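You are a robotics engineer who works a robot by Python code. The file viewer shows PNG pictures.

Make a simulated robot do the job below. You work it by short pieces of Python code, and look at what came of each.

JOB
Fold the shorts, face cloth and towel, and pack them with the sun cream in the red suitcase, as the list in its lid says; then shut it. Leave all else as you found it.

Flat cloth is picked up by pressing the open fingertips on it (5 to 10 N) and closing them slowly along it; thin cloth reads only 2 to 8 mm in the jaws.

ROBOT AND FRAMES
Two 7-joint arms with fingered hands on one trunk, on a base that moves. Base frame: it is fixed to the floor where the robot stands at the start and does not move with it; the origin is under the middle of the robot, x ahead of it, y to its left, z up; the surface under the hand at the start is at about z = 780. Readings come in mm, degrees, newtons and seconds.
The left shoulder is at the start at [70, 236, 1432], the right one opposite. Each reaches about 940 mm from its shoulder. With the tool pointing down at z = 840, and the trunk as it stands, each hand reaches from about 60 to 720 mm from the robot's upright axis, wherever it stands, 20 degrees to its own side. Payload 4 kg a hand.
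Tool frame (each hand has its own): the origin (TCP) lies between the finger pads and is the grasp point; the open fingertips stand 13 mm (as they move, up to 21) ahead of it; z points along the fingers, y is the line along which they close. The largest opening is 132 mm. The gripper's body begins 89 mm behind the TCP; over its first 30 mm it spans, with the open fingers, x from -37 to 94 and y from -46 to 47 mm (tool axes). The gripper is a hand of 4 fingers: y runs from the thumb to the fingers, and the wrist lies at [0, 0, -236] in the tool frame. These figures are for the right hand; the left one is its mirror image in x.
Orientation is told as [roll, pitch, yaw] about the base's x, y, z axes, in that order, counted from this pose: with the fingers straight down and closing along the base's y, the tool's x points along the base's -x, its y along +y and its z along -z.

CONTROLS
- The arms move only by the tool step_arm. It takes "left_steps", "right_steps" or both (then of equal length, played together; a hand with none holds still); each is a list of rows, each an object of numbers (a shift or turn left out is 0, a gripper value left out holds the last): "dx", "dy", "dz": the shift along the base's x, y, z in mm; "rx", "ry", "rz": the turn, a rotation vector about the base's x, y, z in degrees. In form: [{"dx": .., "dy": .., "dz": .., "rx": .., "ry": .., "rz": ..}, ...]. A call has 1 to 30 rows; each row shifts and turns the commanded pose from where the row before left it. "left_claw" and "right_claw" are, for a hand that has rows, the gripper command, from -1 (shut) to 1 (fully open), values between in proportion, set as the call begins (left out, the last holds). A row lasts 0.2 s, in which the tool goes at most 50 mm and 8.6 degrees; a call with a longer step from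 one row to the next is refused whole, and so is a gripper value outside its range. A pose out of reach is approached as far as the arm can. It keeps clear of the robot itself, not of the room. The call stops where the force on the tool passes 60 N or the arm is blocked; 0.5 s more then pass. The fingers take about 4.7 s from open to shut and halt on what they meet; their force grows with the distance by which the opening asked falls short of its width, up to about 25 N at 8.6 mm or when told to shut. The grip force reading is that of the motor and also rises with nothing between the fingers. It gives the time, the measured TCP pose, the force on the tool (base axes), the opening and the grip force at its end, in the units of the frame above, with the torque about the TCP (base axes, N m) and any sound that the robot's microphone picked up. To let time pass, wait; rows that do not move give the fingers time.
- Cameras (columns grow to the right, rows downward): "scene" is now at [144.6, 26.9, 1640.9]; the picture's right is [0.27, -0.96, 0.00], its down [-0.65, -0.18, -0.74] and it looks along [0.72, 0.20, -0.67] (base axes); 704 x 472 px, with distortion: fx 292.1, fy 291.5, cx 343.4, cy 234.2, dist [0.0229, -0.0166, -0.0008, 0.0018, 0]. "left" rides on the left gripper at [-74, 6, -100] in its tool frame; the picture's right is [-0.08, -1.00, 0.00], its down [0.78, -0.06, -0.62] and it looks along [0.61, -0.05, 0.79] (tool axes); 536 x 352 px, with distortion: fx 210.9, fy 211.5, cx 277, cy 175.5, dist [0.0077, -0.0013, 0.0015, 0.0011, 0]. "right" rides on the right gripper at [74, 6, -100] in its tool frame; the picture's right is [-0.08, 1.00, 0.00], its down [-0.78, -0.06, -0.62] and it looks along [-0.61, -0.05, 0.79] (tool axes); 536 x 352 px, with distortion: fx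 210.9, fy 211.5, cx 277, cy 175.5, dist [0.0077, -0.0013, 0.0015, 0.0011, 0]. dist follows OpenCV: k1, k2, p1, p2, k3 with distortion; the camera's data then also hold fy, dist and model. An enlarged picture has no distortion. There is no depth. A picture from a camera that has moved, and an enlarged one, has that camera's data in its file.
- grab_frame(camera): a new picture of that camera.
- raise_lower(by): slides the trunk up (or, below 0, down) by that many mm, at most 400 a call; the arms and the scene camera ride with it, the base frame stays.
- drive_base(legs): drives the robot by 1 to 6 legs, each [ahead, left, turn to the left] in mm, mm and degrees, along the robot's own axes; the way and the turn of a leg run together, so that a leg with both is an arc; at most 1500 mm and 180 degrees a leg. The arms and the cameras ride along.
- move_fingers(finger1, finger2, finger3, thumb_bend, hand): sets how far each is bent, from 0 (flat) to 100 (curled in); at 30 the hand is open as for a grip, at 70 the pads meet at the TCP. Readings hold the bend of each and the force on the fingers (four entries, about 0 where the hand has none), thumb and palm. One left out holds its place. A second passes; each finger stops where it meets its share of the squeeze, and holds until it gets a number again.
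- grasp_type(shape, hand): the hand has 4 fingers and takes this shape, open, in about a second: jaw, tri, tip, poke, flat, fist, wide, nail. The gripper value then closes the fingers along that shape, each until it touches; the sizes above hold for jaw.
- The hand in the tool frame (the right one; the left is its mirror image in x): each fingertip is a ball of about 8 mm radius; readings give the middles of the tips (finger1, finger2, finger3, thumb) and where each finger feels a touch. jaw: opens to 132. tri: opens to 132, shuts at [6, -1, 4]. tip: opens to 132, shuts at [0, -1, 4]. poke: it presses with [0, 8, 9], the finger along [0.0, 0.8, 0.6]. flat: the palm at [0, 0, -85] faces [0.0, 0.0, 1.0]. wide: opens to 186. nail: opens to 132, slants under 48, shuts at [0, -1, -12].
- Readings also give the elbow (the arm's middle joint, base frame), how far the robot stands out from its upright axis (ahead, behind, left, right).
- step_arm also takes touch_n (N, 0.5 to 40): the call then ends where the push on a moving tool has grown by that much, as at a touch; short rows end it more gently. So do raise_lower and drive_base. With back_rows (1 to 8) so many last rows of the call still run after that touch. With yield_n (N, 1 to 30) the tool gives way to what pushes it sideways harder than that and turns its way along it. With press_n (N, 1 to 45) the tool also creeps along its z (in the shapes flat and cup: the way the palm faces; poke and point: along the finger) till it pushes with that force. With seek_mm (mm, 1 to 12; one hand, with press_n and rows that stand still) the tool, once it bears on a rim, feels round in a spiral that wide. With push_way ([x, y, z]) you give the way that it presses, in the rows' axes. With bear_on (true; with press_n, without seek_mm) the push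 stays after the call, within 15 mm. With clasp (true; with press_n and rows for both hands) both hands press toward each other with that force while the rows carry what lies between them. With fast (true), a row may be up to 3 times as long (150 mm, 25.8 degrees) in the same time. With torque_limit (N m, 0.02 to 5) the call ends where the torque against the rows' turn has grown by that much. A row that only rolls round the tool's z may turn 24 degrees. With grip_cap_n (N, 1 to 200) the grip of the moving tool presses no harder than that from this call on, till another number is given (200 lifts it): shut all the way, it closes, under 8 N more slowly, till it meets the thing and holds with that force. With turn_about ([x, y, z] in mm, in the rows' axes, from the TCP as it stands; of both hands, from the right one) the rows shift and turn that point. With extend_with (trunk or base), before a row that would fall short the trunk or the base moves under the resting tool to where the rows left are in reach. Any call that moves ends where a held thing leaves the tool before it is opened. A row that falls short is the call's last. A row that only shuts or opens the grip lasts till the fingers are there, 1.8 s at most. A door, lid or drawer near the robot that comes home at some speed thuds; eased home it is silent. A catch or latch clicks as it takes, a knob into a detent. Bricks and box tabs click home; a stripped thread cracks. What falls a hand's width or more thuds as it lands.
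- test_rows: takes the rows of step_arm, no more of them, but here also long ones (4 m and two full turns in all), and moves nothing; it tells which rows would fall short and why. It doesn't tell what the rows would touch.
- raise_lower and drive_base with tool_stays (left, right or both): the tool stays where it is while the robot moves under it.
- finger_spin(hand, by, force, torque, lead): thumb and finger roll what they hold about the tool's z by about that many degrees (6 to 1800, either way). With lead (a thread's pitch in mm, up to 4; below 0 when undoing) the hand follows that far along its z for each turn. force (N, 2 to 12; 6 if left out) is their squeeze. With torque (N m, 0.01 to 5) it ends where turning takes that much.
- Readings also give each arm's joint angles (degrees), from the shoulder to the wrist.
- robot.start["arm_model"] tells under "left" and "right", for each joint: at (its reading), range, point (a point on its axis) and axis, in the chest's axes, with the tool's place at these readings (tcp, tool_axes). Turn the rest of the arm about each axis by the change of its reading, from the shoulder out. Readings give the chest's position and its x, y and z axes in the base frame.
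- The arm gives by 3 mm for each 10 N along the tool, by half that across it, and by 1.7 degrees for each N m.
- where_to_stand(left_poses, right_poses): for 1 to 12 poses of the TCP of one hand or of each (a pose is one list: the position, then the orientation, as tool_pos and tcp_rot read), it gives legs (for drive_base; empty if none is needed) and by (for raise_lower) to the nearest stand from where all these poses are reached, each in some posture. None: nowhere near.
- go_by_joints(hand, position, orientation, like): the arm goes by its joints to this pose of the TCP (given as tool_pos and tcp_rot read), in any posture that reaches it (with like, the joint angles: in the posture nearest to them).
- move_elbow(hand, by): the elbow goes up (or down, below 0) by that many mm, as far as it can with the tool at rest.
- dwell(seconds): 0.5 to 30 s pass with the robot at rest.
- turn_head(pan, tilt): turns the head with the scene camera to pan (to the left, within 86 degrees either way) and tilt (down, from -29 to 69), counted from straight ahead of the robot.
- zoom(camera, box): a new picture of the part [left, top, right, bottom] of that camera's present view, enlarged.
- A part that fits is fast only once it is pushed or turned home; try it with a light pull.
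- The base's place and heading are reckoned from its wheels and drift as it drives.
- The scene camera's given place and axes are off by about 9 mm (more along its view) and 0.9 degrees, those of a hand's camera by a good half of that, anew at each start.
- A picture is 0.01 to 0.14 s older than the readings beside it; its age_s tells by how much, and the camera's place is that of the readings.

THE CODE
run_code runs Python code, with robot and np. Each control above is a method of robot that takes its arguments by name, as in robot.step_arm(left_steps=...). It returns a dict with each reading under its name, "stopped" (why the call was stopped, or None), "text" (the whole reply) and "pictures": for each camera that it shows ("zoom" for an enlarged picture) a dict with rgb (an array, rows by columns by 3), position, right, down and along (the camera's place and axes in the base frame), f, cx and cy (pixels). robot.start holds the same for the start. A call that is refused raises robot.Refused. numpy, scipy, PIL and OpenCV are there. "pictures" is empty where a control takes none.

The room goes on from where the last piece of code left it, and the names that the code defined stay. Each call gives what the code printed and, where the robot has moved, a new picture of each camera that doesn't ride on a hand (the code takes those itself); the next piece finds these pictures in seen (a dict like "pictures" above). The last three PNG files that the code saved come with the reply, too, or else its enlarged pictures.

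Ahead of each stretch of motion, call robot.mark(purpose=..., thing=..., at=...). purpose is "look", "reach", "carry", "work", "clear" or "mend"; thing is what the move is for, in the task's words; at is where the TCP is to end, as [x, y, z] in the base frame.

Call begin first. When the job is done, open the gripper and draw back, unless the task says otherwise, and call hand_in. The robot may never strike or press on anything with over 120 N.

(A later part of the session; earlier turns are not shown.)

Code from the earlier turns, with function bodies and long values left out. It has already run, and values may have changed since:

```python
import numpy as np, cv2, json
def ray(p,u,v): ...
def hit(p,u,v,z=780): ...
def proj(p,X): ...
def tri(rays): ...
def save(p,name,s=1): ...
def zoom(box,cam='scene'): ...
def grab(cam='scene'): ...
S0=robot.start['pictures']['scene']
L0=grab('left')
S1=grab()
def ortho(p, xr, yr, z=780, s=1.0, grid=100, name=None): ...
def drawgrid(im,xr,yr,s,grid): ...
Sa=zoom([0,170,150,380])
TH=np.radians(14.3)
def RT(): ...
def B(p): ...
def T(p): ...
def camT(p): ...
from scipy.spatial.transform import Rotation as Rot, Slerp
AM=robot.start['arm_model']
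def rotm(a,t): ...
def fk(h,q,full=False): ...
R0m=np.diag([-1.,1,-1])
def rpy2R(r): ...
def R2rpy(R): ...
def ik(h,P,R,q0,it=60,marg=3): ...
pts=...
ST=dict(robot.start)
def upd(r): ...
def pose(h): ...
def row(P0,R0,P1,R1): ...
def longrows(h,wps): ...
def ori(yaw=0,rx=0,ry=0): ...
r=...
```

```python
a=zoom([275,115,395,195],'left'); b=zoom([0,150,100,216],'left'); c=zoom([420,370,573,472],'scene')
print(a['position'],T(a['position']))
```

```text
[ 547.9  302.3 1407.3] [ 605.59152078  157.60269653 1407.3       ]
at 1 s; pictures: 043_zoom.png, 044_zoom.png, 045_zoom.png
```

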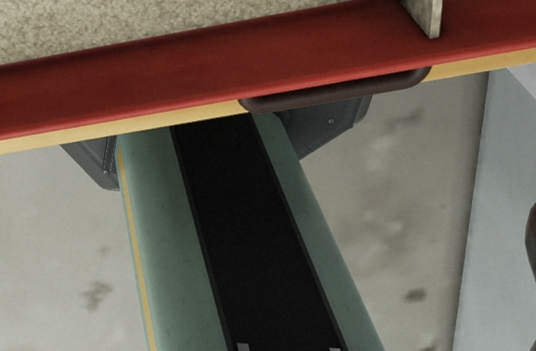

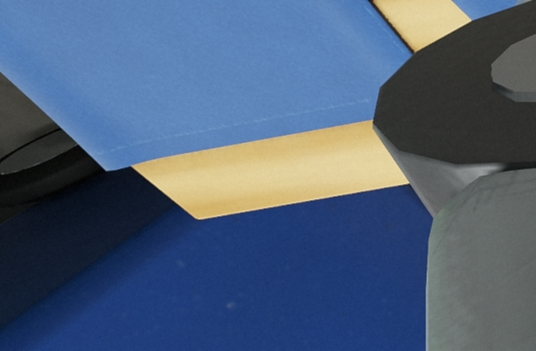

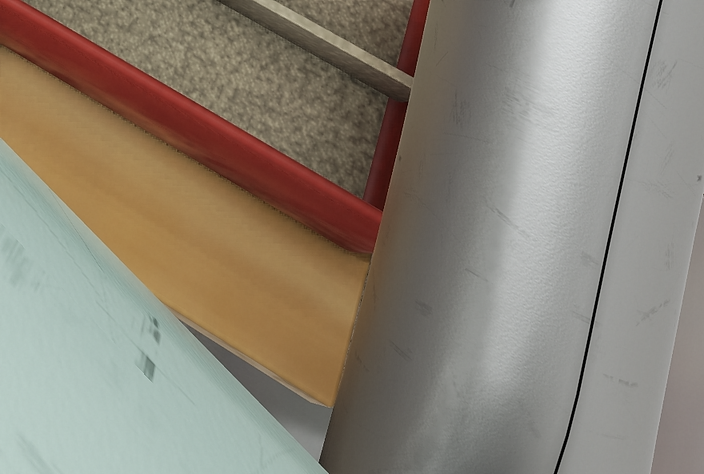

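```python
for (u,v) in [(60,145),(105,188),(118,190),(300,160),(355,125),(372,97),(118,137),(283,115)]:
    print((u,v),[hit(a,u,v,z)[:2].round() for z in (30,100,200,300)])
print('wall foot',[T(hit(a,u,v,0)).round() for u,v in [(487,75),(458,340)]])
print('table corner',T(hit(b,197,218)).round(),T(hit(c,330,406)).round())
```

```text
(60, 145) [array([-272.,  169.]), array([-230.,  176.]), array([-171.,  185.]), array([-111.,  195.])]
(105, 188) [array([-354.,   80.]), array([-308.,   92.]), array([-243.,  108.]), array([-177.,  124.])]
(118, 190) [array([-357.,   57.]), array([-311.,   69.]), array([-245.,   87.]), array([-179.,  105.])]
(300, 160) [array([-272., -249.]), array([-230., -221.]), array([-171., -181.]), array([-111., -141.])]
(355, 125) [array([-197., -324.]), array([-159., -292.]), array([-105., -247.]), array([ -51., -201.])]
(372, 97) [array([-143., -336.]), array([-108., -304.]), array([ -58., -257.]), array([  -8., -211.])]
(118, 137) [array([-249.,   72.]), array([-209.,   84.]), array([-151.,  100.]), array([-93., 117.])]
(283, 115) [array([-187., -198.]), array([-150., -173.]), array([ -96., -136.]), array([ -43., -100.])]
wall foot [array([-232., -486.,    0.]), array([-845., -507.,    0.])]
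table corner [ 211. 1214.  780.] [ 221. -302.  780.]
at 1 s; pictures: none, as the robot has not moved
```

```python
def rel(p,R,A,psi,dz):
    Rz=rotm([0,0,1],np.radians(-psi))
    return Rz@(np.array(p,float)-[A[0],A[1],0])+[0,0,dz],Rz@R
def trial(A,psi,dz,D=260,hl=150,hr=100,l0=-30,l1=0,r1=40):
    A2=(A[0],A[1]-D)
    L=[([305,1207,850],ori(-90,l0),A),([305,1207,795],ori(-90,l0),A),([305,918+D/2+20,790+hl],ori(-90,l0/2),A),([305,632,805],ori(-90,l1),A2)]
    Rr=[([725,1110,850],ori(-90,0),A),([725,1110,795],ori(-90,0),A),([725,918+D/2,790+hr],ori(-90,10),A),([725,735,805],ori(-90,r1),A2)]
    l=[rel(p,R,a,psi,dz) for p,R,a in L];r=[rel(p,R,a,psi,dz) for p,R,a in Rr]
    t=robot.test_rows(left_steps=longrows('left',l),right_steps=longrows('right',r))['text']
    print(A,psi,dz,D,[x for x in t.split('\n') if 'fingertips' not in x])
    return l,r
for A,psi,dz in [((50,890),25,190),((50,890),25,130),((50,890),30,130),((80,890),25,100),((30,890),30,160)]:
    l,r=trial(A,psi,dz)
print([p.round() for p,_ in l],[p.round() for p,_ in r])
```

```text
(50, 890) 25 190 260 ['left hand would fall short: row 1, 2, 3, 4 (row 1: joint 2, 7 at its end (1 is at the shoulder); short by 130.0 mm and 49.0 degrees; the last pose is in reach with the trunk moved by -250.0 mm; with extend_with the robot looks for a place from which the rows are in reach)']
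(50, 890) 25 130 260 ['left hand would fall short: row 1, 2, 3, 4 (row 1: joint 2, 7 at its end (1 is at the shoulder); short by 156.0 mm and 51.0 degrees; the last pose is in reach with the trunk moved by -300.0 mm; with extend_with the robot looks for a place from which the rows are in reach)']
(50, 890) 30 130 260 ['left hand would fall short: row 1, 2, 3, 4 (row 1: joint 2, 7 at its end (1 is at the shoulder); short by 161.0 mm and 53.0 degrees; the last pose is in reach with the trunk moved by -300.0 mm; with extend_with the robot looks for a place from which the rows are in reach)']
(80, 890) 25 100 260 ['left hand would fall short: row 1, 2, 3, 4 (row 1: joint 2, 7 at its end (1 is at the shoulder); short by 177.0 mm and 52.0 degrees; the last pose is in reach with the trunk moved by -700.0 mm; with extend_with the robot looks for a place from which the rows are in reach)', "right hand would fall short: row 4 (row 4: the arm would meet the robot's body; short by 63.0 mm and 19.0 degrees; another posture of the arm reaches the last pose; with extend_with the robot looks for a place from which the rows are in reach)"]
(30, 890) 30 160 260 ['left hand would fall short: row 1, 2, 3, 4 (row 1: joint 2, 7 at its end (1 is at the shoulder); short by 146.0 mm and 52.0 degrees; the last pose is in reach with the trunk moved by -250.0 mm; with extend_with the robot looks for a place from which the rows are in reach)']
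[array([ 397.,  137., 1010.]), array([397., 137., 955.]), array([ 327.,   17., 1100.]), array([ 239., -136.,  965.])] [array([ 712., -157., 1010.]), array([ 712., -157.,  955.]), array([ 681., -211., 1050.]), array([ 654., -257.,  965.])]
at 1 s; pictures: scene
```

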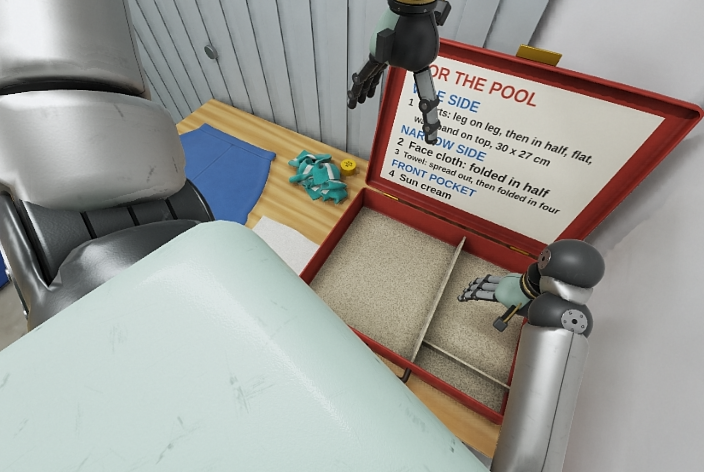

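```python
rng=np.random.default_rng(0)
def sols(h,P,R,chest=(4,2,1431),n=60):
    rg=np.array(AM[h]['range']);out=[]
    for i in range(n):
        q,e=ik(h,np.array(P)-np.array(chest),R,rng.uniform(rg[:,0],rg[:,1]))
        if e<1:
            el=fk(h,q,True)[2][3]+chest
            out.append((q,el))
    out.sort(key=lambda s:s[1][2]);return out
l,r=trial((50,890),25,170)
for p,R in l[1:]:
    print('pose',p.round(),R2rpy(R).round())
    s=sols('left',p,R)
    for q,el in s[::max(1,len(s)//7)]: print('  ',q.round(),el.round())
Mi=np.diag([1.,-1,1])
def mirror(p,R): return Mi@p, Mi@R@np.diag([-1.,1,1])
for dz in (130,170,200):
    l,r=trial((50,890),25,dz)
    print(robot.test_rows(right_steps=longrows('right',[mirror(p,R) for p,R in l]))['text'][:400])
```

```text
(50, 890) 25 170 260 ['left hand would fall short: row 1, 2, 3, 4 (row 1: joint 2, 7 at its end (1 is at the shoulder); short by 139.0 mm and 50.0 degrees; the last pose is in reach with the trunk moved by -250.0 mm; with extend_with the robot looks for a place from which the rows are in reach)']
pose [365. 180. 965.] [   0.  -30. -115.]
   [ 58.  59. -85. 110. -63.   5. 111.] [ 246.  517. 1325.]
   [ 66.  59. -96. 111. -57.   7. 113.] [ 257.  517. 1347.]
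   [ 68.  59. -98. 111. -56.   8. 113.] [ 259.  517. 1351.]
   [  75.   58. -108.  112.  -51.    9.  115.] [ 269.  515. 1370.]
   [  84.   56. -120.  112.  -45.   11.  117.] [ 283.  509. 1393.]
   [  85.   56. -121.  112.  -44.   11.  117.] [ 285.  508. 1396.]
   [  96.   50. -139.  113.  -32.   14.  122.] [ 309.  490. 1435.]
   [ 97. -20. 140. 109.  71.   2. 161.] [ 404.  136. 1448.]
   [ 97. -20. 140. 109.  71.   2. 161.] [ 404.  136. 1448.]
   [ 97. -20. 141. 110.  70.   2. 160.] [ 404.  137. 1449.]
   [ 99. -18. 144. 110.  67.   3. 159.] [ 406.  149. 1459.]
   [ 99. -17. 144. 110.  67.   4. 159.] [ 407.  149. 1459.]
pose [ 306.   54. 1110.] [   0.  -15. -115.]
   [ 82.  35. -86. 137. -80.  -1. 167.] [ 371.  407. 1394.]
   [ 82.  35. -86. 137. -80.  -1. 167.] [ 372.  407. 1395.]
   [ 83.  35. -86. 137. -79.  -1. 167.] [ 372.  407. 1396.]
   [ 83.  35. -87. 137. -79.  -1. 167.] [ 372.  407. 1398.]
   [ 83.  35. -87. 137. -79.  -1. 167.] [ 372.  407. 1399.]
   [ 84.  35. -88. 137. -78.  -1. 167.] [ 372.  407. 1404.]
   [ 87.  35. -91. 138. -75.  -0. 167.] [ 373.  407. 1416.]
   [ 93.  34. -98. 138. -69.   1. 168.] [ 374.  406. 1446.]
   [ 106.   32. -112.  138.  -56.    2.  169.] [ 372.  393. 1506.]
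pose [ 232. -106.  975.] [   0.    0. -115.]
   [  85.  -18. -115.  109.  -69.  -12. -169.] [ 390.  102. 1394.]
   [  85.  -18. -115.  109.  -69.  -12. -169.] [ 390.  102. 1394.]
   [  90.  -20. -118.  110.  -63.   -9. -167.] [ 387.   91. 1418.]
   [  90.  -20. -118.  110.  -63.   -9. -167.] [ 387.   91. 1418.]
   [  90.  -20. -118.  110.  -63.   -9. -167.] [ 387.   91. 1418.]
(50, 890) 25 130 260 ['left hand would fall short: row 1, 2, 3, 4 (row 1: joint 2, 7 at its end (1 is at the shoulder); short by 156.0 mm and 51.0 degrees; the last pose is in reach with the trunk moved by -300.0 mm; with extend_with the robot looks for a place from which the rows are in reach)']
right hand would fall short: row 1, 2, 3, 4 (row 1: joint 6 at its end (1 is at the shoulder); short by 178.0 mm and 68.0 degrees; another posture of the arm reaches the last pose; with extend_with the robot looks for a place from which the rows are in reach)
right fingertips at the last pose, as now bent (base frame): [[288.0, 157.0, 931.0], [298.0, 136.0, 931.0], [308.0, 116.0, 931.0], [163.0, 7
(50, 890) 25 170 260 ['left hand would fall short: row 1, 2, 3, 4 (row 1: joint 2, 7 at its end (1 is at the shoulder); short by 139.0 mm and 50.0 degrees; the last pose is in reach with the trunk moved by -250.0 mm; with extend_with the robot looks for a place from which the rows are in reach)']
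right hand would fall short: row 1, 2, 3, 4 (row 1: joint 6 at its end (1 is at the shoulder); short by 184.0 mm and 69.0 degrees; another posture of the arm reaches the last pose; with extend_with the robot looks for a place from which the rows are in reach)
right fingertips at the last pose, as now bent (base frame): [[288.0, 157.0, 971.0], [298.0, 136.0, 971.0], [308.0, 116.0, 971.0], [163.0, 7
(50, 890) 25 200 260 ['left hand would fall short: row 1, 2, 3, 4 (row 1: joint 2, 7 at its end (1 is at the shoulder); short by 126.0 mm and 49.0 degrees; the last pose is in reach with the trunk moved by -250.0 mm; with extend_with the robot looks for a place from which the rows are in reach)']
right hand would fall short: row 1, 2, 3, 4 (row 1: joint 6 at its end (1 is at the shoulder); short by 191.0 mm and 69.0 degrees; another posture of the arm reaches the last pose; with extend_with the robot looks for a place from which the rows are in reach)
right fingertips at the last pose, as now bent (base frame): [[288.0, 157.0, 1001.0], [298.0, 136.0, 1001.0], [308.0, 116.0, 1001.0], [163.0
at 1 s; pictures: scene
```

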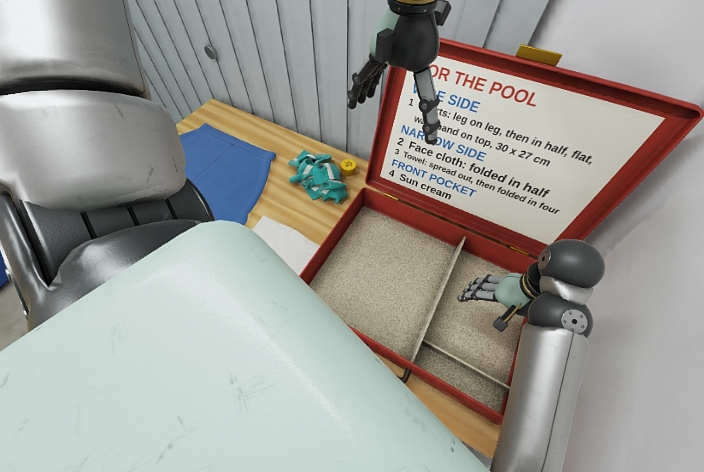

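```python
def trial(A,psi,dz,D=300,hl=140,hr=85,l0=-30,l1=0,r1=40,lm=-15,verbose=True):
    A2=(A[0],A[1]-D)
    L=[([305,1207,850],ori(90,l0),A),([305,1207,795],ori(90,l0),A),([305,918+D/2+70,790+hl],ori(90,lm),A),([305,632,805],ori(90,l1),A2)]
    Rr=[([725,1110,850],ori(-90,0),A),([725,1110,795],ori(-90,0),A),([725,918+D/2,790+hr],ori(-90,10),A),([725,735,805],ori(-90,r1),A2)]
    l=[rel(p,R,a,psi,dz) for p,R,a in L];r=[rel(p,R,a,psi,dz) for p,R,a in Rr]
    t=robot.test_rows(left_steps=longrows('left',l),right_steps=longrows('right',r))['text']
    print(A,psi,dz,D,l1,[x[:170] for x in t.split('\n') if 'fingertips' not in x])
    return l,r
for A,psi,dz in [((50,890),25,190),((50,890),25,150),((50,890),25,110),((50,890),20,190),((30,930),20,190),((30,890),30,160),((70,890),20,150)]:
  for l1 in (0,15):
    l,r=trial(A,psi,dz,l1=l1)
```

```text
(50, 890) 25 190 300 0 ['left hand would fall short: row 4 (row 4: joint 1, 2 at its end (1 is at the shoulder); short by 206.0 mm and 13.0 degrees; the last pose is in reach with the trunk moved', "right hand would fall short: row 4 (row 4: the arm would meet the robot's body; short by 15.0 mm and 6.0 degrees; another posture of the arm reaches the last pose; with e"]
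(50, 890) 25 190 300 15 ['left hand would fall short: row 4 (row 4: joint 1, 2 at its end (1 is at the shoulder); short by 213.0 mm and 26.0 degrees; the last pose is in reach with the trunk moved', "right hand would fall short: row 4 (row 4: the arm would meet the robot's body; short by 15.0 mm and 6.0 degrees; another posture of the arm reaches the last pose; with e"]
(50, 890) 25 150 300 0 ['left hand would fall short: row 2, 3, 4 (row 2: joint 1, 2 at its end (1 is at the shoulder); short by 43.0 mm and 0.0 degrees; the last pose is in reach with the trunk m', "right hand would fall short: row 4 (row 4: the arm would meet the robot's body; short by 35.0 mm and 14.0 degrees; another posture of the arm reaches the last pose; with "]
(50, 890) 25 150 300 15 ['left hand would fall short: row 2, 3, 4 (row 2: joint 1, 2 at its end (1 is at the shoulder); short by 43.0 mm and 0.0 degrees; the last pose is in reach with the trunk m', "right hand would fall short: row 4 (row 4: the arm would meet the robot's body; short by 35.0 mm and 14.0 degrees; another posture of the arm reaches the last pose; with "]
(50, 890) 25 110 300 0 ['left hand would fall short: row 1, 2, 3, 4 (row 1: joint 1, 2 at its end (1 is at the shoulder); short by 29.0 mm and 5.0 degrees; the last pose is in reach with the trun', 'right hand would fall short: row 2 (row 2: the arm is stretched; short by 6.0 mm and 0.0 degrees; another posture of the arm reaches the last pose; with extend_with the r']
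(50, 890) 25 110 300 15 ['left hand would fall short: row 1, 2, 3, 4 (row 1: joint 1, 2 at its end (1 is at the shoulder); short by 29.0 mm and 5.0 degrees; the last pose is in reach with the trun', 'right hand would fall short: row 2 (row 2: the arm is stretched; short by 6.0 mm and 0.0 degrees; another posture of the arm reaches the last pose; with extend_with the r']
(50, 890) 20 190 300 0 ['left hand would fall short: row 4 (row 4: joint 1, 2, 4 at its end (1 is at the shoulder); short by 186.0 mm and 12.0 degrees; another posture of the arm reaches the last', "right hand would fall short: row 4 (row 4: the arm would meet the robot's body; short by 41.0 mm and 16.0 degrees; another posture of the arm reaches the last pose; with "]
(50, 890) 20 190 300 15 ['left hand would fall short: row 4 (row 4: joint 1, 2, 4 at its end (1 is at the shoulder); short by 195.0 mm and 24.0 degrees; the last pose is in reach with the trunk mo', "right hand would fall short: row 4 (row 4: the arm would meet the robot's body; short by 41.0 mm and 16.0 degrees; another posture of the arm reaches the last pose; with "]
(30, 930) 20 190 300 0 ['left hand would fall short: row 2, 4 (row 2: joint 1, 2 at its end (1 is at the shoulder); short by 3.0 mm and 0.0 degrees; the last pose is in reach with the trunk moved', "right hand would fall short: row 4 (row 4: the arm would meet the robot's body; short by 6.0 mm and 2.0 degrees; another posture of the arm reaches the last pose; with ex"]
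(30, 930) 20 190 300 15 ['left hand would fall short: row 2, 4 (row 2: joint 1, 2 at its end (1 is at the shoulder); short by 3.0 mm and 0.0 degrees; the last pose is in reach with the trunk moved', "right hand would fall short: row 4 (row 4: the arm would meet the robot's body; short by 6.0 mm and 2.0 degrees; another posture of the arm reaches the last pose; with ex"]
(30, 890) 30 160 300 0 ['left hand would fall short: row 1, 2, 3, 4 (row 1: joint 1, 2 at its end (1 is at the shoulder); short by 15.0 mm and 2.0 degrees; the last pose is in reach with the trun']
(30, 890) 30 160 300 15 ['left hand would fall short: row 1, 2, 3, 4 (row 1: joint 1, 2 at its end (1 is at the shoulder); short by 15.0 mm and 2.0 degrees; the last pose is in reach with the trun']
(70, 890) 20 150 300 0 ['left hand would fall short: row 2, 4 (row 2: joint 1, 2 at its end (1 is at the shoulder); short by 23.0 mm and 0.0 degrees; another posture of the arm reaches the last p', "right hand would fall short: row 4 (row 4: the arm would meet the robot's body; short by 55.0 mm and 21.0 degrees; another posture of the arm reaches the last pose; with "]
(70, 890) 20 150 300 15 ['left hand would fall short: row 2, 4 (row 2: joint 1, 2 at its end (1 is at the shoulder); short by 23.0 mm and 0.0 degrees; the last pose is in reach with the trunk move', "right hand would fall short: row 4 (row 4: the arm would meet the robot's body; short by 55.0 mm and 21.0 degrees; another posture of the arm reaches the last pose; with "]
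at 1 s; pictures: scene
```

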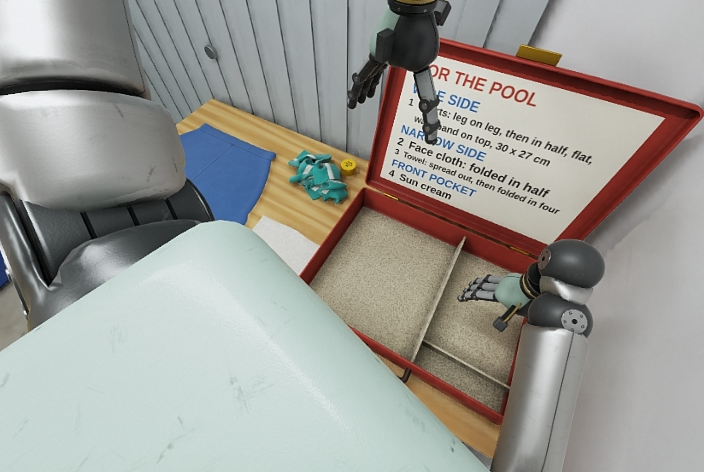

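```python
def baseT():
    x,y,h=ST['robot x, y, heading']; p=T([x,y,0]); return p[0],p[1],h-np.degrees(TH)
def leg(fr,to):
    d=rotm([0,0,1],np.radians(-fr[2]))[:2,:2]@(np.array(to[:2],float)-np.array(fr[:2]))
    th=np.radians(to[2]-fr[2])
    if abs(th)>1e-4:
        V=np.array([[np.sin(th),-(1-np.cos(th))],[1-np.cos(th),np.sin(th)]])/th; d=np.linalg.solve(V,d)
    return [float(d[0]),float(d[1]),float(np.degrees(th))]
def drive(*tos,**kw):
    fr=baseT();legs=[]
    for to in tos: legs.append(leg(fr,to));fr=to
    r=upd(robot.drive_base(legs=legs,**kw));print('drive',np.round(legs,1).tolist(),'->',np.round(baseT(),1),r['stopped']);return r
def poseT(h):
    P,R=pose(h);return T(P),RT().T@R
def mark(purpose,thing,atT): robot.mark(purpose=purpose,thing=thing,at=[float(round(x,1)) for x in B(atT)])
upd(robot.start)
mark('reach','shorts',[423,814,987])
drive((-60,850,0))
upd(robot.turn_head(pan=3,tilt=52))
S2=camT(grab());print(ST['robot x, y, heading'],ST['stands out'])
ortho(S2,(150,1000),(250,1350),s=1.1,name='o0.png');
```

```text
drive [[-165.4, 839.0, 14.1]] -> [-7.030e+01  8.168e+02  1.000e-01] None
[-269.8, 774.2, 14.4] [570.0, 290.0, 540.0, 300.0]
at 8 s; pictures: scene, o0.png
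```

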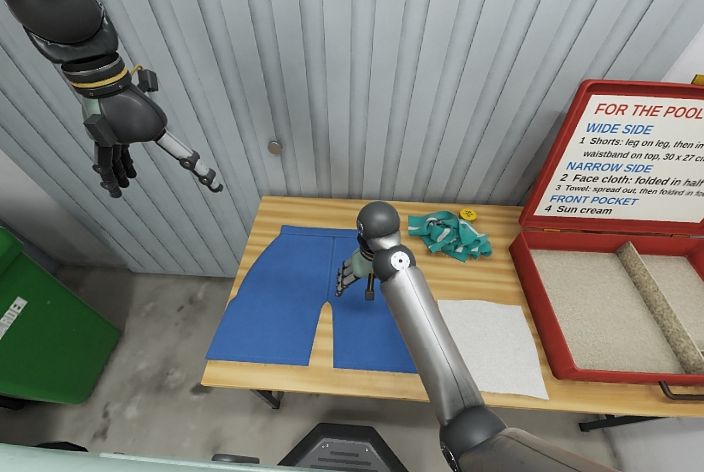

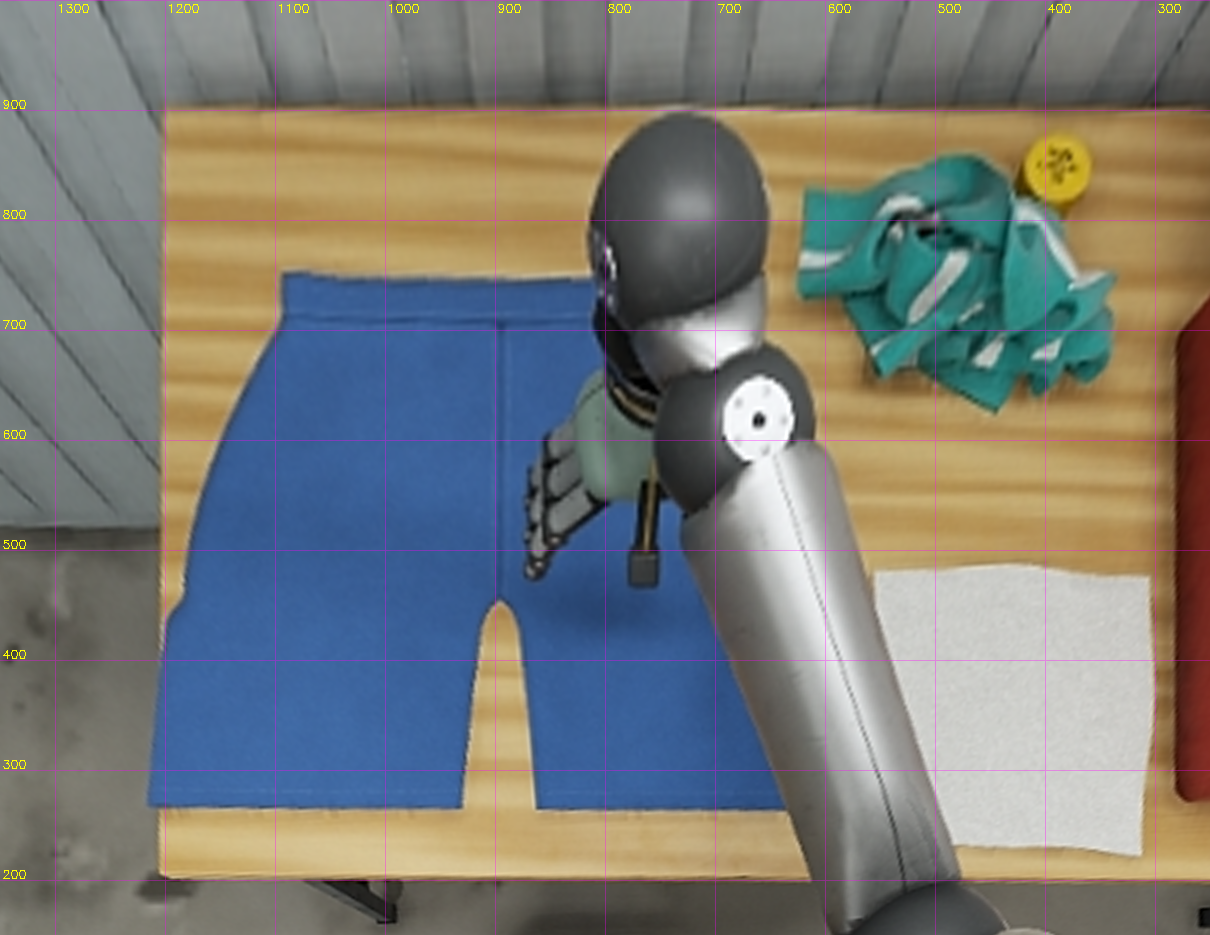

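```python
a=camT(zoom([190,340,430,472])); b=camT(zoom([190,215,400,395])); 
for z in (0,40): print('foot',z,hit(S2,276,408,z).round(),hit(S2,583,431,z).round())
for z in (100,200,300): print('base',z,[hit(S2,u,v,z)[:2].round() for u,v in [(318,424),(373,427),(278,463),(405,470)]])
print('green bin',hit(S2,124,335,0).round(),hit(S2,85,400,0).round(), 'wall',hit(S2,180,275,0).round())
c=camT(zoom([520,70,704,235]))
```

```text
foot 0 [ 249. 1156.    0.] [ 240. -270.   -0.]
foot 40 [ 244. 1148.   40.] [ 236. -243.   40.]
base 100 [array([189., 940.]), array([192., 700.]), array([  45., 1089.]), array([ 54., 573.])]
base 200 [array([181., 933.]), array([184., 709.]), array([  47., 1072.]), array([ 55., 589.])]
base 300 [array([173., 925.]), array([176., 717.]), array([  48., 1054.]), array([ 55., 605.])]
green bin [ 546. 2064.    0.] [ 225. 2095.    0.] wall [ 935. 1907.    0.]
at 8 s; pictures: 079_zoom.png, 080_zoom.png, 081_zoom.png
```

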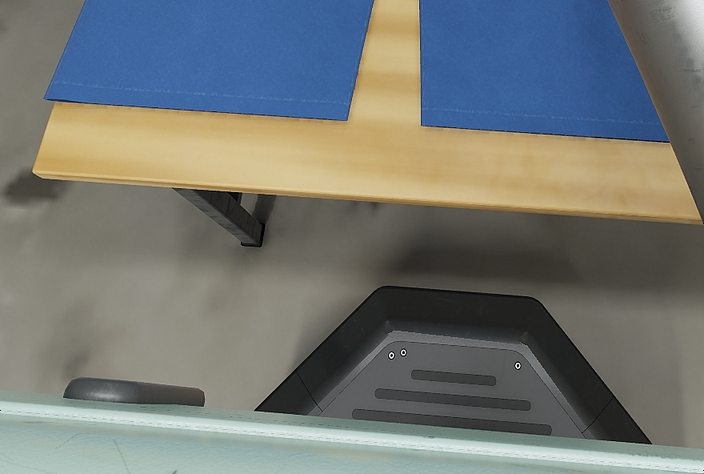

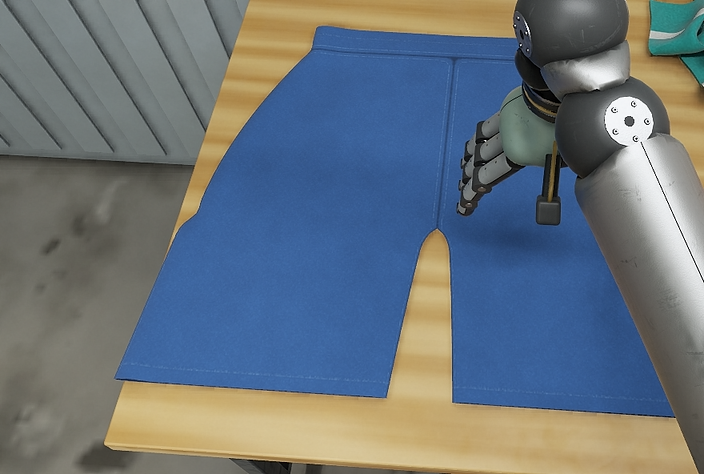

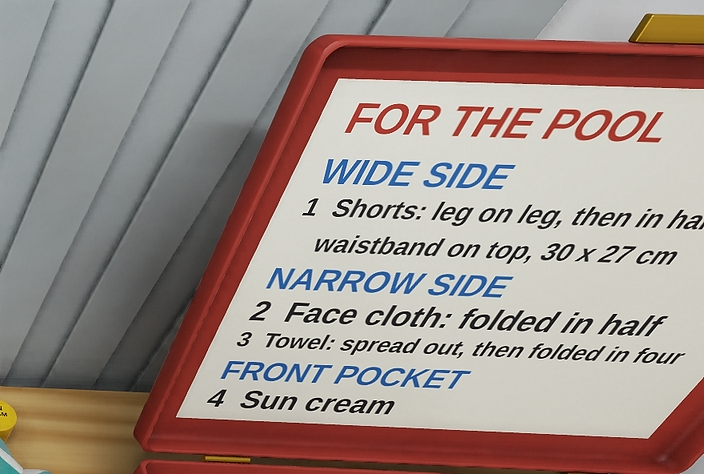

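```python
def rob2T(p,R):
    u,v,h=baseT();Rz=rotm([0,0,1],np.radians(h));return Rz@np.array(p,float)+[u,v,0],Rz@R
p,R=rel([300,1195,870],ori(90,-30),(40,880),25,170)
s=sols('left',p,R);
for q,el in s[::max(1,len(s)//8)]: print(q.round(),el.round())
pT,RTt=rob2T(p,R);print(p,pT)
like=[q for q,el in s if q[1]>20][0]
mark('reach','shorts',pT)
r=upd(robot.go_by_joints(hand='left',position=[float(x) for x in B(pT)],orientation=[float(x) for x in R2rpy(RT()@RTt)],like=[float(x) for x in like]))
print(r['stopped'],ST['left_joint angles'],poseT('left')[0].round(),ST['chest position'])
r=upd(robot.grasp_type(shape='tip',hand='left'));r=upd(robot.grasp_type(shape='tip',hand='right'))
print(r['text'])
```

```text
[ 48.  58. -59. 117. -80.   6. -63.] [ 234.  517. 1308.]
[ 49.  59. -60. 117. -80.   6. -63.] [ 235.  518. 1311.]
[ 61.  61. -76. 118. -71.   9. -62.] [ 244.  525. 1346.]
[ 66.  62. -82. 118. -69.  10. -61.] [ 247.  527. 1358.]
[  82.   61. -103.  119.  -59.   13.  -59.] [ 260.  526. 1399.]
[ 110.   52. -141.  121.  -36.   18.  -52.] [ 292.  499. 1487.]
[-63. 135.  27. 121. -24.  20. -49.] [ 309.  473. 1523.]
[110. -20. 143. 118.  69.  10. -21.] [ 390.  135. 1525.]
[110. -20. 143. 118.  69.  10. -21.] [ 391.  135. 1525.]
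[111. -19. 144. 118.  68.  10. -21.] [ 391.  139. 1529.]
[-58. 144.  15. 122. -10.  21. -44.] [ 328.  433. 1558.]
[ 368.76477708  175.60620486 1040.        ] [ 298.24391624  993.10186591 1040.        ]
None [49.9, 59.0, -60.9, 117.9, -79.3, 6.2, -62.6] [ 299.  993. 1040.] [-266.2, 776.3, 1431.5]
clock: 14.5
left_tool_pos: [44.3, 1036.3, 1040.1]
left_tcp_rot: [0.0, 30.0, 79.3]
left_wrist_force: [-0.7, 1.2, -1.4]
left_ft_torque: [-0.32, -0.1, 0.07]
left_finger_gap: 131.8
left_grasp_force: 0.1
left_shape: tip
left_bend: [0.0, 30.0, 0.0, 30.0]
left_finger forces: [0.0, 0.1, 0.1, 0.1, 0.0, 0.1]
left_fingertips: [[-22.9, 103.2, -13.0], [-0.4, 74.2, 5.0], [22.4, 102.8, -12.6], [0.3, -75.9, 4.0]]
left_joint angles: [49.9, 59.0, -60.9, 117.9, -79.3, 6.2, -62.6]
left_elbow: [-172.1, 1335.0, 1312.9]
right_tool_pos: [207.1, 859.2, 986.7]
right_tcp_rot: [0.1, 0.3, 14.7]
right_wrist_force: [-0.4, -0.4, -0.6]
right_ft_torque: [0.06, -0.07, 0.0]
right_finger_gap: 131.8
right_grasp_force: 0.1
right_shape: tip
right_bend: [2.0, 30.0, 2.0, 25.0]
right_finger forces: [0.0, 0.0, 0.1, 0.1, 0.0, 0.0]
right_fingertips: [[22.8, 100.9, -11.1], [-0.2, 74.1, 5.1], [-22.5, 101.0, -10.2], [-0.2, -75.9, 4.5]]
right_joint angles: [13.1, -5.9, -25.4, 100.3, 1.5, -114.7, -65.4]
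right_elbow: [-53.1, 637.2, 1103.0]
trunk travel left (down, up): [-910.0, 30.0]
robot x, y, heading: [-269.8, 774.2, 14.4]
stands out: [540.0, 290.0, 600.0, 300.0]
chest position: [-266.2, 776.3, 1431.5]
chest axes: [[0.9682, 0.2503, -0.0028], [-0.2503, 0.9682, -0.0013], [0.0024, 0.002, 1.0]]
head pan, tilt: [3.1, 52.1]
at 14 s; pictures: scene
```

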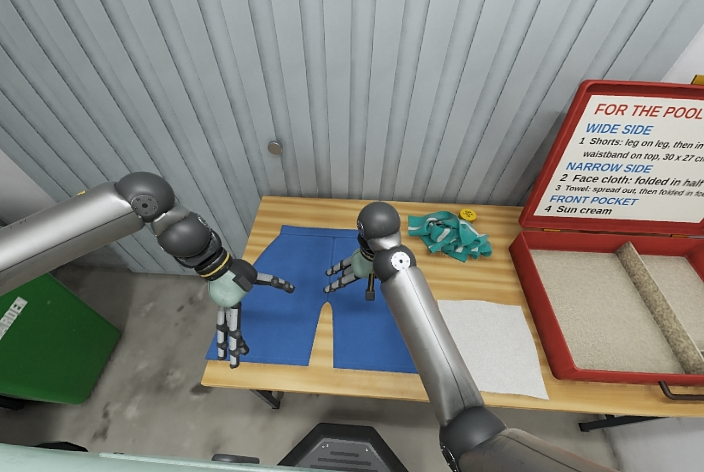

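```python
def toB(p,R): return B(p),RT()@R
def here(p,R): return toB(*rob2T(p,R))
def tst(l=None,r=None,n=200):
    kw={}
    if l: kw['left_steps']=longrows('left',l)
    if r: kw['right_steps']=longrows('right',r)
    t=robot.test_rows(**kw)['text']
    return [x[:n] for x in t.split('\n') if 'fingertips' not in x]
C=896
def trial(A,psi,dz,D=300,hl=140,hr=85,l0=-30,l1=0,r1=30,lm=-15):
    A2=(A[0],A[1]-D)
    L=[([300,1196,850],ori(90,l0),A),([300,1196,790],ori(90,l0),A),([300,C+D/2+70,790+hl],ori(90,lm),A),([300,596,805],ori(90,l1),A2)]
    Rr=[([722,1082,850],ori(-90,0),A),([722,1082,790],ori(-90,0),A),([722,C+D/2,790+hr],ori(-90,10),A),([722,710,805],ori(-90,r1),A2)]
    l=[here(*rel(p,R,a,psi,dz)) for p,R,a in L];r=[here(*rel(p,R,a,psi,dz)) for p,R,a in Rr]
    print(A,psi,dz,D,l1,tst(l,r,150))
for A,psi,dz in [((40,880),25,170),((40,880),25,130),((20,900),25,170),((20,930),20,190),((0,940),25,190),((10,900),30,160)]:
  for l1 in (0,20):
    trial(A,psi,dz,l1=l1)
```

```text
(40, 880) 25 170 300 0 ['left hand would fall short: row 4 (row 4: the arm would meet the other arm; short by 22.0 mm and 1.0 degrees; the last pose is in reach with the trunk', 'right hand would fall short: row 4 (row 4: the arm would meet the other arm; short by 7.0 mm and 2.0 degrees; another posture of the arm reaches the l']
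(40, 880) 25 170 300 20 ['left hand would fall short: row 4 (row 4: the arm would meet the other arm; short by 64.0 mm and 9.0 degrees; the last pose is in reach with the trunk', 'right hand would fall short: row 4 (row 4: the arm would meet the other arm; short by 20.0 mm and 5.0 degrees; another posture of the arm reaches the ']
(40, 880) 25 130 300 0 ['left hand would fall short: row 4 (row 4: the arm would meet the other arm; short by 45.0 mm and 3.0 degrees; the last pose is in reach with the trunk', "right hand would fall short: row 4 (row 4: the arm would meet the robot's body; short by 12.0 mm and 3.0 degrees; another posture of the arm reaches t"]
(40, 880) 25 130 300 20 ['left hand would fall short: row 4 (row 4: the arm would meet the other arm; short by 79.0 mm and 11.0 degrees; the last pose is in reach with the trun', 'right hand would fall short: row 4 (row 4: the arm would meet the other arm; short by 25.0 mm and 6.0 degrees; another posture of the arm reaches the ']
(20, 900) 25 170 300 0 ['left hand would fall short: row 4 (row 4: the arm would meet the other arm; short by 43.0 mm and 3.0 degrees; the last pose is in reach with the trunk', 'right hand would fall short: row 4 (row 4: the arm would meet the other arm; short by 13.0 mm and 3.0 degrees; another posture of the arm reaches the ']
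(20, 900) 25 170 300 20 ['left hand would fall short: row 4 (row 4: the arm would meet the other arm; short by 75.0 mm and 11.0 degrees; the last pose is in reach with the trun', 'right hand would fall short: row 4 (row 4: the arm would meet the other arm; short by 26.0 mm and 6.0 degrees; another posture of the arm reaches the ']
(20, 930) 20 190 300 0 ['left hand would fall short: row 4 (row 4: the arm would meet the other arm; short by 49.0 mm and 3.0 degrees; the last pose is in reach with the trunk', 'right hand would fall short: row 4 (row 4: the arm would meet the other arm; short by 12.0 mm and 3.0 degrees; another posture of the arm reaches the ']
(20, 930) 20 190 300 20 ['left hand would fall short: row 4 (row 4: the arm would meet the other arm; short by 79.0 mm and 11.0 degrees; the last pose is in reach with the trun', 'right hand would fall short: row 4 (row 4: the arm would meet the other arm; short by 24.0 mm and 6.0 degrees; another posture of the arm reaches the ']
(0, 940) 25 190 300 0 ['left hand would fall short: row 4 (row 4: the arm would meet the other arm; short by 63.0 mm and 3.0 degrees; the last pose is in reach with the trunk']
(0, 940) 25 190 300 20 ['left hand would fall short: row 4 (row 4: the arm would meet the other arm; short by 88.0 mm and 13.0 degrees; no clear posture reaches the last pose ', 'right hand would fall short: row 4 (row 4: the arm would meet the other arm; short by 24.0 mm and 6.0 degrees; another posture of the arm reaches the ']
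(10, 900) 30 160 300 0 ['left hand would fall short: row 4 (row 4: the arm would meet the other arm; short by 54.0 mm and 4.0 degrees; the last pose is in reach with the trunk', 'right hand would fall short: row 4 (row 4: the arm would meet the other arm; short by 12.0 mm and 3.0 degrees; another posture of the arm reaches the ']
(10, 900) 30 160 300 20 ['left hand would fall short: row 4 (row 4: the arm would meet the other arm; short by 83.0 mm and 12.0 degrees; no clear posture reaches the last pose ', 'right hand would fall short: row 4 (row 4: the arm would meet the other arm; short by 25.0 mm and 6.0 degrees; another posture of the arm reaches the ']
at 14 s; pictures: scene
```

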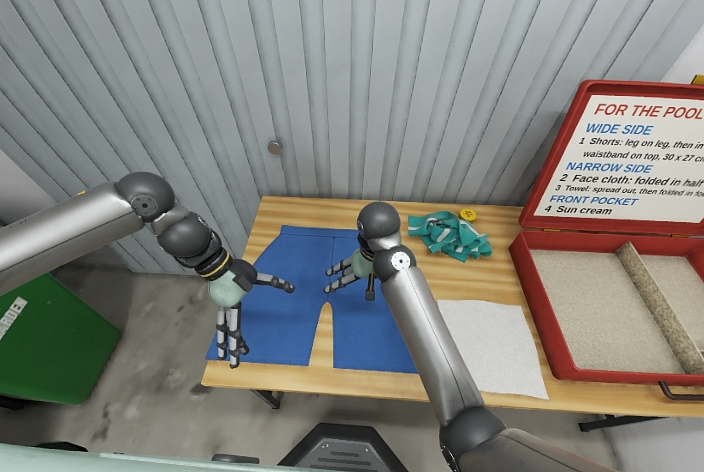

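```python
def trial(A,psi,dz,D=280,D2=150,hl=150,hr=95,l0=-30,l1=20,r1=30,lm=-5):
    A2=(A[0],A[1]-D);A3=(A[0],A[1]-D-D2)
    vl=596+50+D+D2
    L=[([300,1196,850],ori(90,l0),A),([300,1196,790],ori(90,l0),A),([300,vl,790+hl],ori(90,lm),A),([300,vl,790+hl],ori(90,lm),A),([300,596,805],ori(90,l1),A3)]
    Rr=[([722,1082,850],ori(-90,0),A),([722,1082,790],ori(-90,0),A),([722,C+D/2,790+hr],ori(-90,20),A),([722,C-D/2,790+hr],ori(-90,20),A3),([722,710,805],ori(-90,r1),A3)]
    l=[here(*rel(p,R,a,psi,dz)) for p,R,a in L];r=[here(*rel(p,R,a,psi,dz)) for p,R,a in Rr]
    print(A,psi,dz,D,D2,l1,tst(l,r,150))
for A,psi,dz in [((40,880),25,170),((40,880),25,130),((40,900),20,170),((20,900),25,170)]:
  for D2,l1 in ((100,0),(150,0),(150,20),(200,20)):
    trial(A,psi,dz,l1=l1,D2=D2)
```

```text
(40, 880) 25 170 280 100 0 ["right hand would fall short: row 5 (row 5: the arm would meet the robot's body; short by 58.0 mm and 6.0 degrees; another posture of the arm reaches t"]
(40, 880) 25 170 280 150 0 ["right hand would fall short: row 4 (row 4: the arm would meet the robot's body; short by 11.0 mm and 0.0 degrees; another posture of the arm reaches t"]
(40, 880) 25 170 280 150 20 ["right hand would fall short: row 4 (row 4: the arm would meet the robot's body; short by 11.0 mm and 0.0 degrees; another posture of the arm reaches t"]
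(40, 880) 25 170 280 200 20 ['left hand would fall short: row 5 (row 5: the arm would meet the other arm; short by 10.0 mm and 2.0 degrees; another posture of the arm reaches the l']
(40, 880) 25 130 280 100 0 ["right hand would fall short: row 5 (row 5: the arm would meet the robot's body; short by 82.0 mm and 9.0 degrees; another posture of the arm reaches t"]
(40, 880) 25 130 280 150 0 ["right hand would fall short: row 5 (row 5: the arm would meet the robot's body; short by 79.0 mm and 9.0 degrees; another posture of the arm reaches t"]
(40, 880) 25 130 280 150 20 ["right hand would fall short: row 5 (row 5: the arm would meet the robot's body; short by 79.0 mm and 9.0 degrees; another posture of the arm reaches t"]
(40, 880) 25 130 280 200 20 ['right hand would fall short: row 4 (row 4: the arm is stretched; short by 14.0 mm and 0.0 degrees; another posture of the arm reaches the last pose; w']
(40, 900) 20 170 280 100 0 ["right hand would fall short: row 4 (row 4: the arm would meet the robot's body; short by 20.0 mm and 0.0 degrees; another posture of the arm reaches t"]
(40, 900) 20 170 280 150 0 ["right hand would fall short: row 4 (row 4: the arm would meet the robot's body; short by 70.0 mm and 0.0 degrees; another posture of the arm reaches t"]
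(40, 900) 20 170 280 150 20 ["right hand would fall short: row 4 (row 4: the arm would meet the robot's body; short by 70.0 mm and 0.0 degrees; another posture of the arm reaches t"]
(40, 900) 20 170 280 200 20 ["right hand would fall short: row 4 (row 4: the arm would meet the robot's body; short by 120.0 mm and 0.0 degrees; another posture of the arm reaches "]
(20, 900) 25 170 280 100 0 ['left hand would fall short: row 5 (row 5: the arm would meet the other arm; short by 15.0 mm and 1.0 degrees; another posture of the arm reaches the l']
(20, 900) 25 170 280 150 0 ['every row is in reach']
(20, 900) 25 170 280 150 20 ['left hand would fall short: row 5 (row 5: the arm would meet the other arm; short by 41.0 mm and 7.0 degrees; the last pose is in reach with the trunk']
(20, 900) 25 170 280 200 20 ['every row is in reach']
at 14 s; pictures: scene
```

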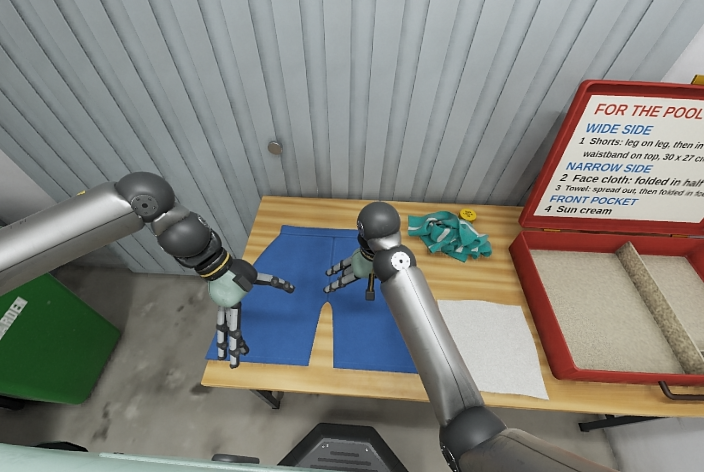

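```python
A=(20,900);psi=25;dz=170
for pp,RR,a in [([722,1082,860],ori(-90,0),A),([722,1082,790],ori(-90,0),A),([722,710,805],ori(-90,30),(20,600)),([722,710,805],ori(-90,30),(20,470))]:
    p,R=rel(pp,RR,a,psi,dz);print(p.round())
    s=[x for x in sols('right',p,R,n=80) if x[0][1]<90]
    for q,el in s[::max(1,len(s)//7)]: print('  ',q.round(),el.round())
```

```text
[ 713. -132. 1030.]
   [ 51.  -7.  -5.  47.  -2. -99.  36.] [ 359. -190. 1241.]
   [ 51.  -7.  -7.  47.   4. -99.  31.] [ 358. -188. 1241.]
   [ 51.  -7.  -5.  47.  -5. -99.  38.] [ 359. -190. 1241.]
   [ 52.  -8.  -9.  46.  15. -99.  21.] [ 360. -184. 1244.]
   [ 53.  -9. -11.  43.  29. -98.  10.] [ 364. -177. 1253.]
   [ 62. -13.  -6.  26.  56. -89. -16.] [ 383. -151. 1303.]
   [ 71. -15.   9.  11.  61. -75. -23.] [ 398. -147. 1354.]
   [ 87. -10. 144.  21.  60.  48. -91.] [ 413. -193. 1389.]
[ 713. -132.  960.]
   [ 52.  -8.  -6.  35.   3. -87.  31.] [ 361. -186. 1245.]
   [ 52.  -8.  -6.  34.   8. -87.  27.] [ 361. -183. 1246.]
   [ 53.  -9.  -6.  33.  14. -87.  22.] [ 362. -179. 1249.]
   [ 53. -10.  -5.  32.  19. -86.  17.] [ 364. -174. 1253.]
   [ 54. -10.  -5.  31.  22. -85.  14.] [ 365. -172. 1257.]
   [ 58. -12.  -1.  23.  34. -80.   2.] [ 375. -161. 1280.]
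   [ 67.  -4. -15.   8. -40. -70.  72.] [ 401. -206. 1325.]
   [ 67. -13.   8.   6.  39. -69.  -3.] [ 395. -161. 1330.]
[ 683. -197.  975.]
   [ 37. -14.  35.  68.  -6. -94.   8.] [ 299. -170. 1176.]
   [ 38. -14.  32.  68.  11. -94.  -6.] [ 301. -168. 1179.]
   [ 40. -13.  28.  64.  37. -93. -28.] [ 313. -169. 1190.]
   [ 50. -13.  35.  52.  71. -85. -63.] [ 350. -172. 1234.]
   [ 52. -14.  38.  50.  73. -82. -67.] [ 356. -171. 1242.]
   [ 58.  32. -58.  54. -67.  -5. 123.] [ 343. -395. 1283.]
   [ 70.  36. -86.  60. -53.  10. 137.] [ 353. -412. 1329.]
   [  80.   35. -108.   64.  -39.   19.  150.] [ 364. -413. 1368.]
[738. -79. 975.]
   [ 46.  -9.  22.  44. -32. -76.  46.] [ 339. -190. 1214.]
   [ 47. -18.  27.  48.  13. -80.   2.] [ 335. -144. 1223.]
   [ 49. -19.  29.  46.  24. -78.  -9.] [ 340. -138. 1233.]
   [ 55.   2.  -2.  28. -57. -54.  80.] [ 371. -246. 1256.]
   [ 64.   6. -34.  18. -63. -26.  98.] [ 394. -251. 1303.]
   [ 69.   7. -63.  19. -62.  -2. 115.] [ 400. -249. 1319.]
   [  77.   13. -103.   38.  -44.   22.  148.] [ 404. -284. 1345.]
   [  83.   13. -124.   45.  -28.   29.  167.] [ 409. -288. 1371.]
at 14 s; pictures: none, as the robot has not moved
```

```python
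def path_rows(h,wps,vmax=45,rmax=7.5,n=None):
    # wps: list of (p,R) in table axes; returns rows
    P,R=pose(h);pts=[(P,R)]+[toB(np.array(p,float),r) for p,r in wps]
    cost=[max(np.linalg.norm(b[0]-a[0])/vmax,np.degrees(Rot.from_matrix(b[1]@a[1].T).magnitude())/rmax,1e-6) for a,b in zip(pts,pts[1:])]
    return pts,cost
def sample(pts,ns):
    out=[];prev=pts[0]
    for (a,b),n in zip(zip(pts,pts[1:]),ns):
        rv=Rot.from_matrix(b[1]@a[1].T).as_rotvec()
        for i in range(1,n+1):
            t=i/n;cur=(a[0]+(b[0]-a[0])*t,Rot.from_rotvec(rv*t).as_matrix()@a[1])
            out.append(row(*prev,*cur));prev=cur
    return out
def status(r=None,hs=('left','right')):
    for h in hs:
        P,R=poseT(h)
        print(h,P.round(1),R2rpy(R).round(1),'gap',ST[h+'_finger_gap'],'gf',ST[h+'_grasp_force'],'F',T(ST[h+'_wrist_force']).round(1),'q',np.round(ST[h+'_joint angles']).astype(int).tolist())
    if r is not None:
        ex={k:v for k,v in r.items() if k not in robot.start and v is not None}
        print('stopped:',r['stopped'],ex if ex else '')
def mkrows(l=None,r=None,vmax=45,rmax=7.5,nmin=1):
    d={}
    for h,w in (('left',l),('right',r)):
        if w is not None: d[h]=path_rows(h,w,vmax,rmax)
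    ns=np.maximum(np.ceil(np.max([c for _,c in d.values()],0)-1e-6).astype(int),nmin)
    return {h+'_steps':sample(p,ns) for h,(p,_) in d.items()}
def claw(g): return float(np.clip(-1+2*g/132,-1,1))
def move(l=None,r=None,vmax=45,rmax=7.5,lg=None,rg=None,nmin=1,hold=0,check=True,quiet=False,**kw):
    rows=mkrows(l,r,vmax,rmax,nmin)
    for k in rows: rows[k]+= [dict(dx=0.0)]*hold
    N=len(next(iter(rows.values())))
    if lg is not None: kw['left_claw']=claw(lg)
    if rg is not None: kw['right_claw']=claw(rg)
    if check and N<=30:
        t=robot.test_rows(**rows)['text']
        if 'fall short' in t: raise RuntimeError(t)
    for i in range(0,N,30):
        res=upd(robot.step_arm(**{k:v[i:i+30] for k,v in rows.items()},**kw))
        if res['stopped']: break
    if not quiet: status(res,[k.split('_')[0] for k in rows])
    return res
pl,Rl=rob2T(*rel([306,1196,870],ori(90,-30),A,psi,dz))
pr,Rr=rob2T(*rel([712,1082,870],ori(-90,0),A,psi,dz))
mark('reach','shorts',[712,1082,870])
move(l=[(pl,Rl)],r=[(pr,Rr)],lg=53,rg=53)
drive((20,900,25))
print(ST['left_fingertips'],ST['right_fingertips'])
status()
```

```text
left [ 312.1  965.  1040.3] [-0.1 30.1 64.9] gap 53.4 gf 0.0 F [-0.9  1.2 -1.2] q [64, 57, -78, 117, -71, 8, -58]
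right [ 634.4  691.3 1039.6] [ 1.00e-01 -2.00e-01 -1.15e+02] gap 53.0 gf 0.1 F [-0.4 -0.3 -0.2] q [52, -8, -16, 49, 38, -103, 4]
stopped: None {"left joints allow a turn about the tool's z of": [110.0, -230.0], "right joints allow a turn about the tool's z of": [200.0, -270.0]}
drive [[107.0, 62.0, 24.9]] -> [ 17.9 899.8  25.1] None
[[-23.4, 101.9, -12.1], [0.1, 33.5, 4.6], [22.6, 102.0, -11.9], [-0.1, -37.9, 4.3]] [[22.8, 103.2, -12.7], [-0.2, 33.3, 5.2], [-22.9, 103.3, -13.2], [0.1, -36.9, 2.5]]
left [ 303.6 1193.  1039.7] [-0.1 30.2 89.6] gap 53.4 gf 0.1 F [-0.8  0.8 -1.5] q [64, 56, -78, 117, -71, 8, -58]
right [ 710.5 1078.  1039.2] [  0.2  -0.2 -90.3] gap 53.0 gf 0.0 F [-0.3 -0.1  0.6] q [52, -8, -16, 49, 37, -103, 4]
at 21 s; pictures: scene
```

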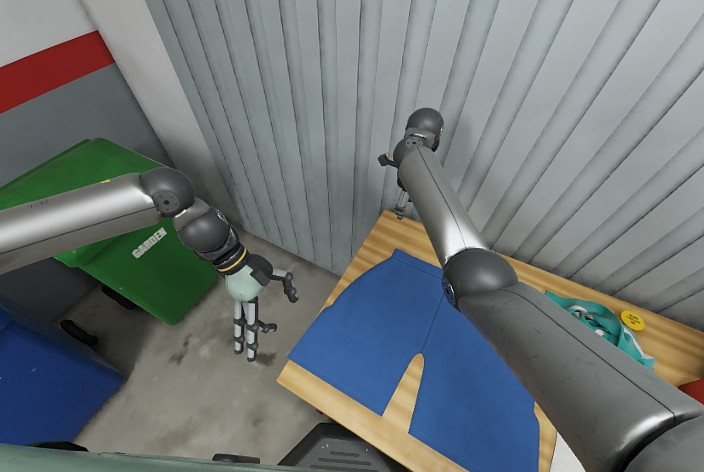

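```python
La=camT(grab('left'));Ra=camT(grab('right'));S3=camT(grab())
r=upd(robot.raise_lower(by=-170));status(r)
Lb=camT(grab('left'));Rb=camT(grab('right'));S4=camT(grab())
def side(ims,name,s=1.3):
    save(np.hstack([i['rgb'] if isinstance(i,dict) else i for i in ims]),name,s)
side([La,Lb],'a.png',1.5);side([Ra,Rb],'b.png',1.5)
side([ortho(p,(180,420),(1080,1280),s=2,grid=50) for p in (La,Lb,S4)]+[ortho(p,(600,840),(980,1180),s=2,grid=50) for p in (Ra,Rb)],'c.png',1)
```

```text
left [ 304.  1191.9  871.1] [-0.1 30.1 89.6] gap 53.4 gf 0.0 F [-1.3  0.7 -1.5] q [64, 56, -78, 117, -71, 8, -58]
right [ 709.9 1077.1  870.4] [  0.2  -0.2 -90.3] gap 53.0 gf 0.0 F [-0.2 -0.1 -0.2] q [52, -8, -16, 48, 38, -103, 4]
stopped: None
at 23 s; pictures: scene, a.png, b.png, c.png
```

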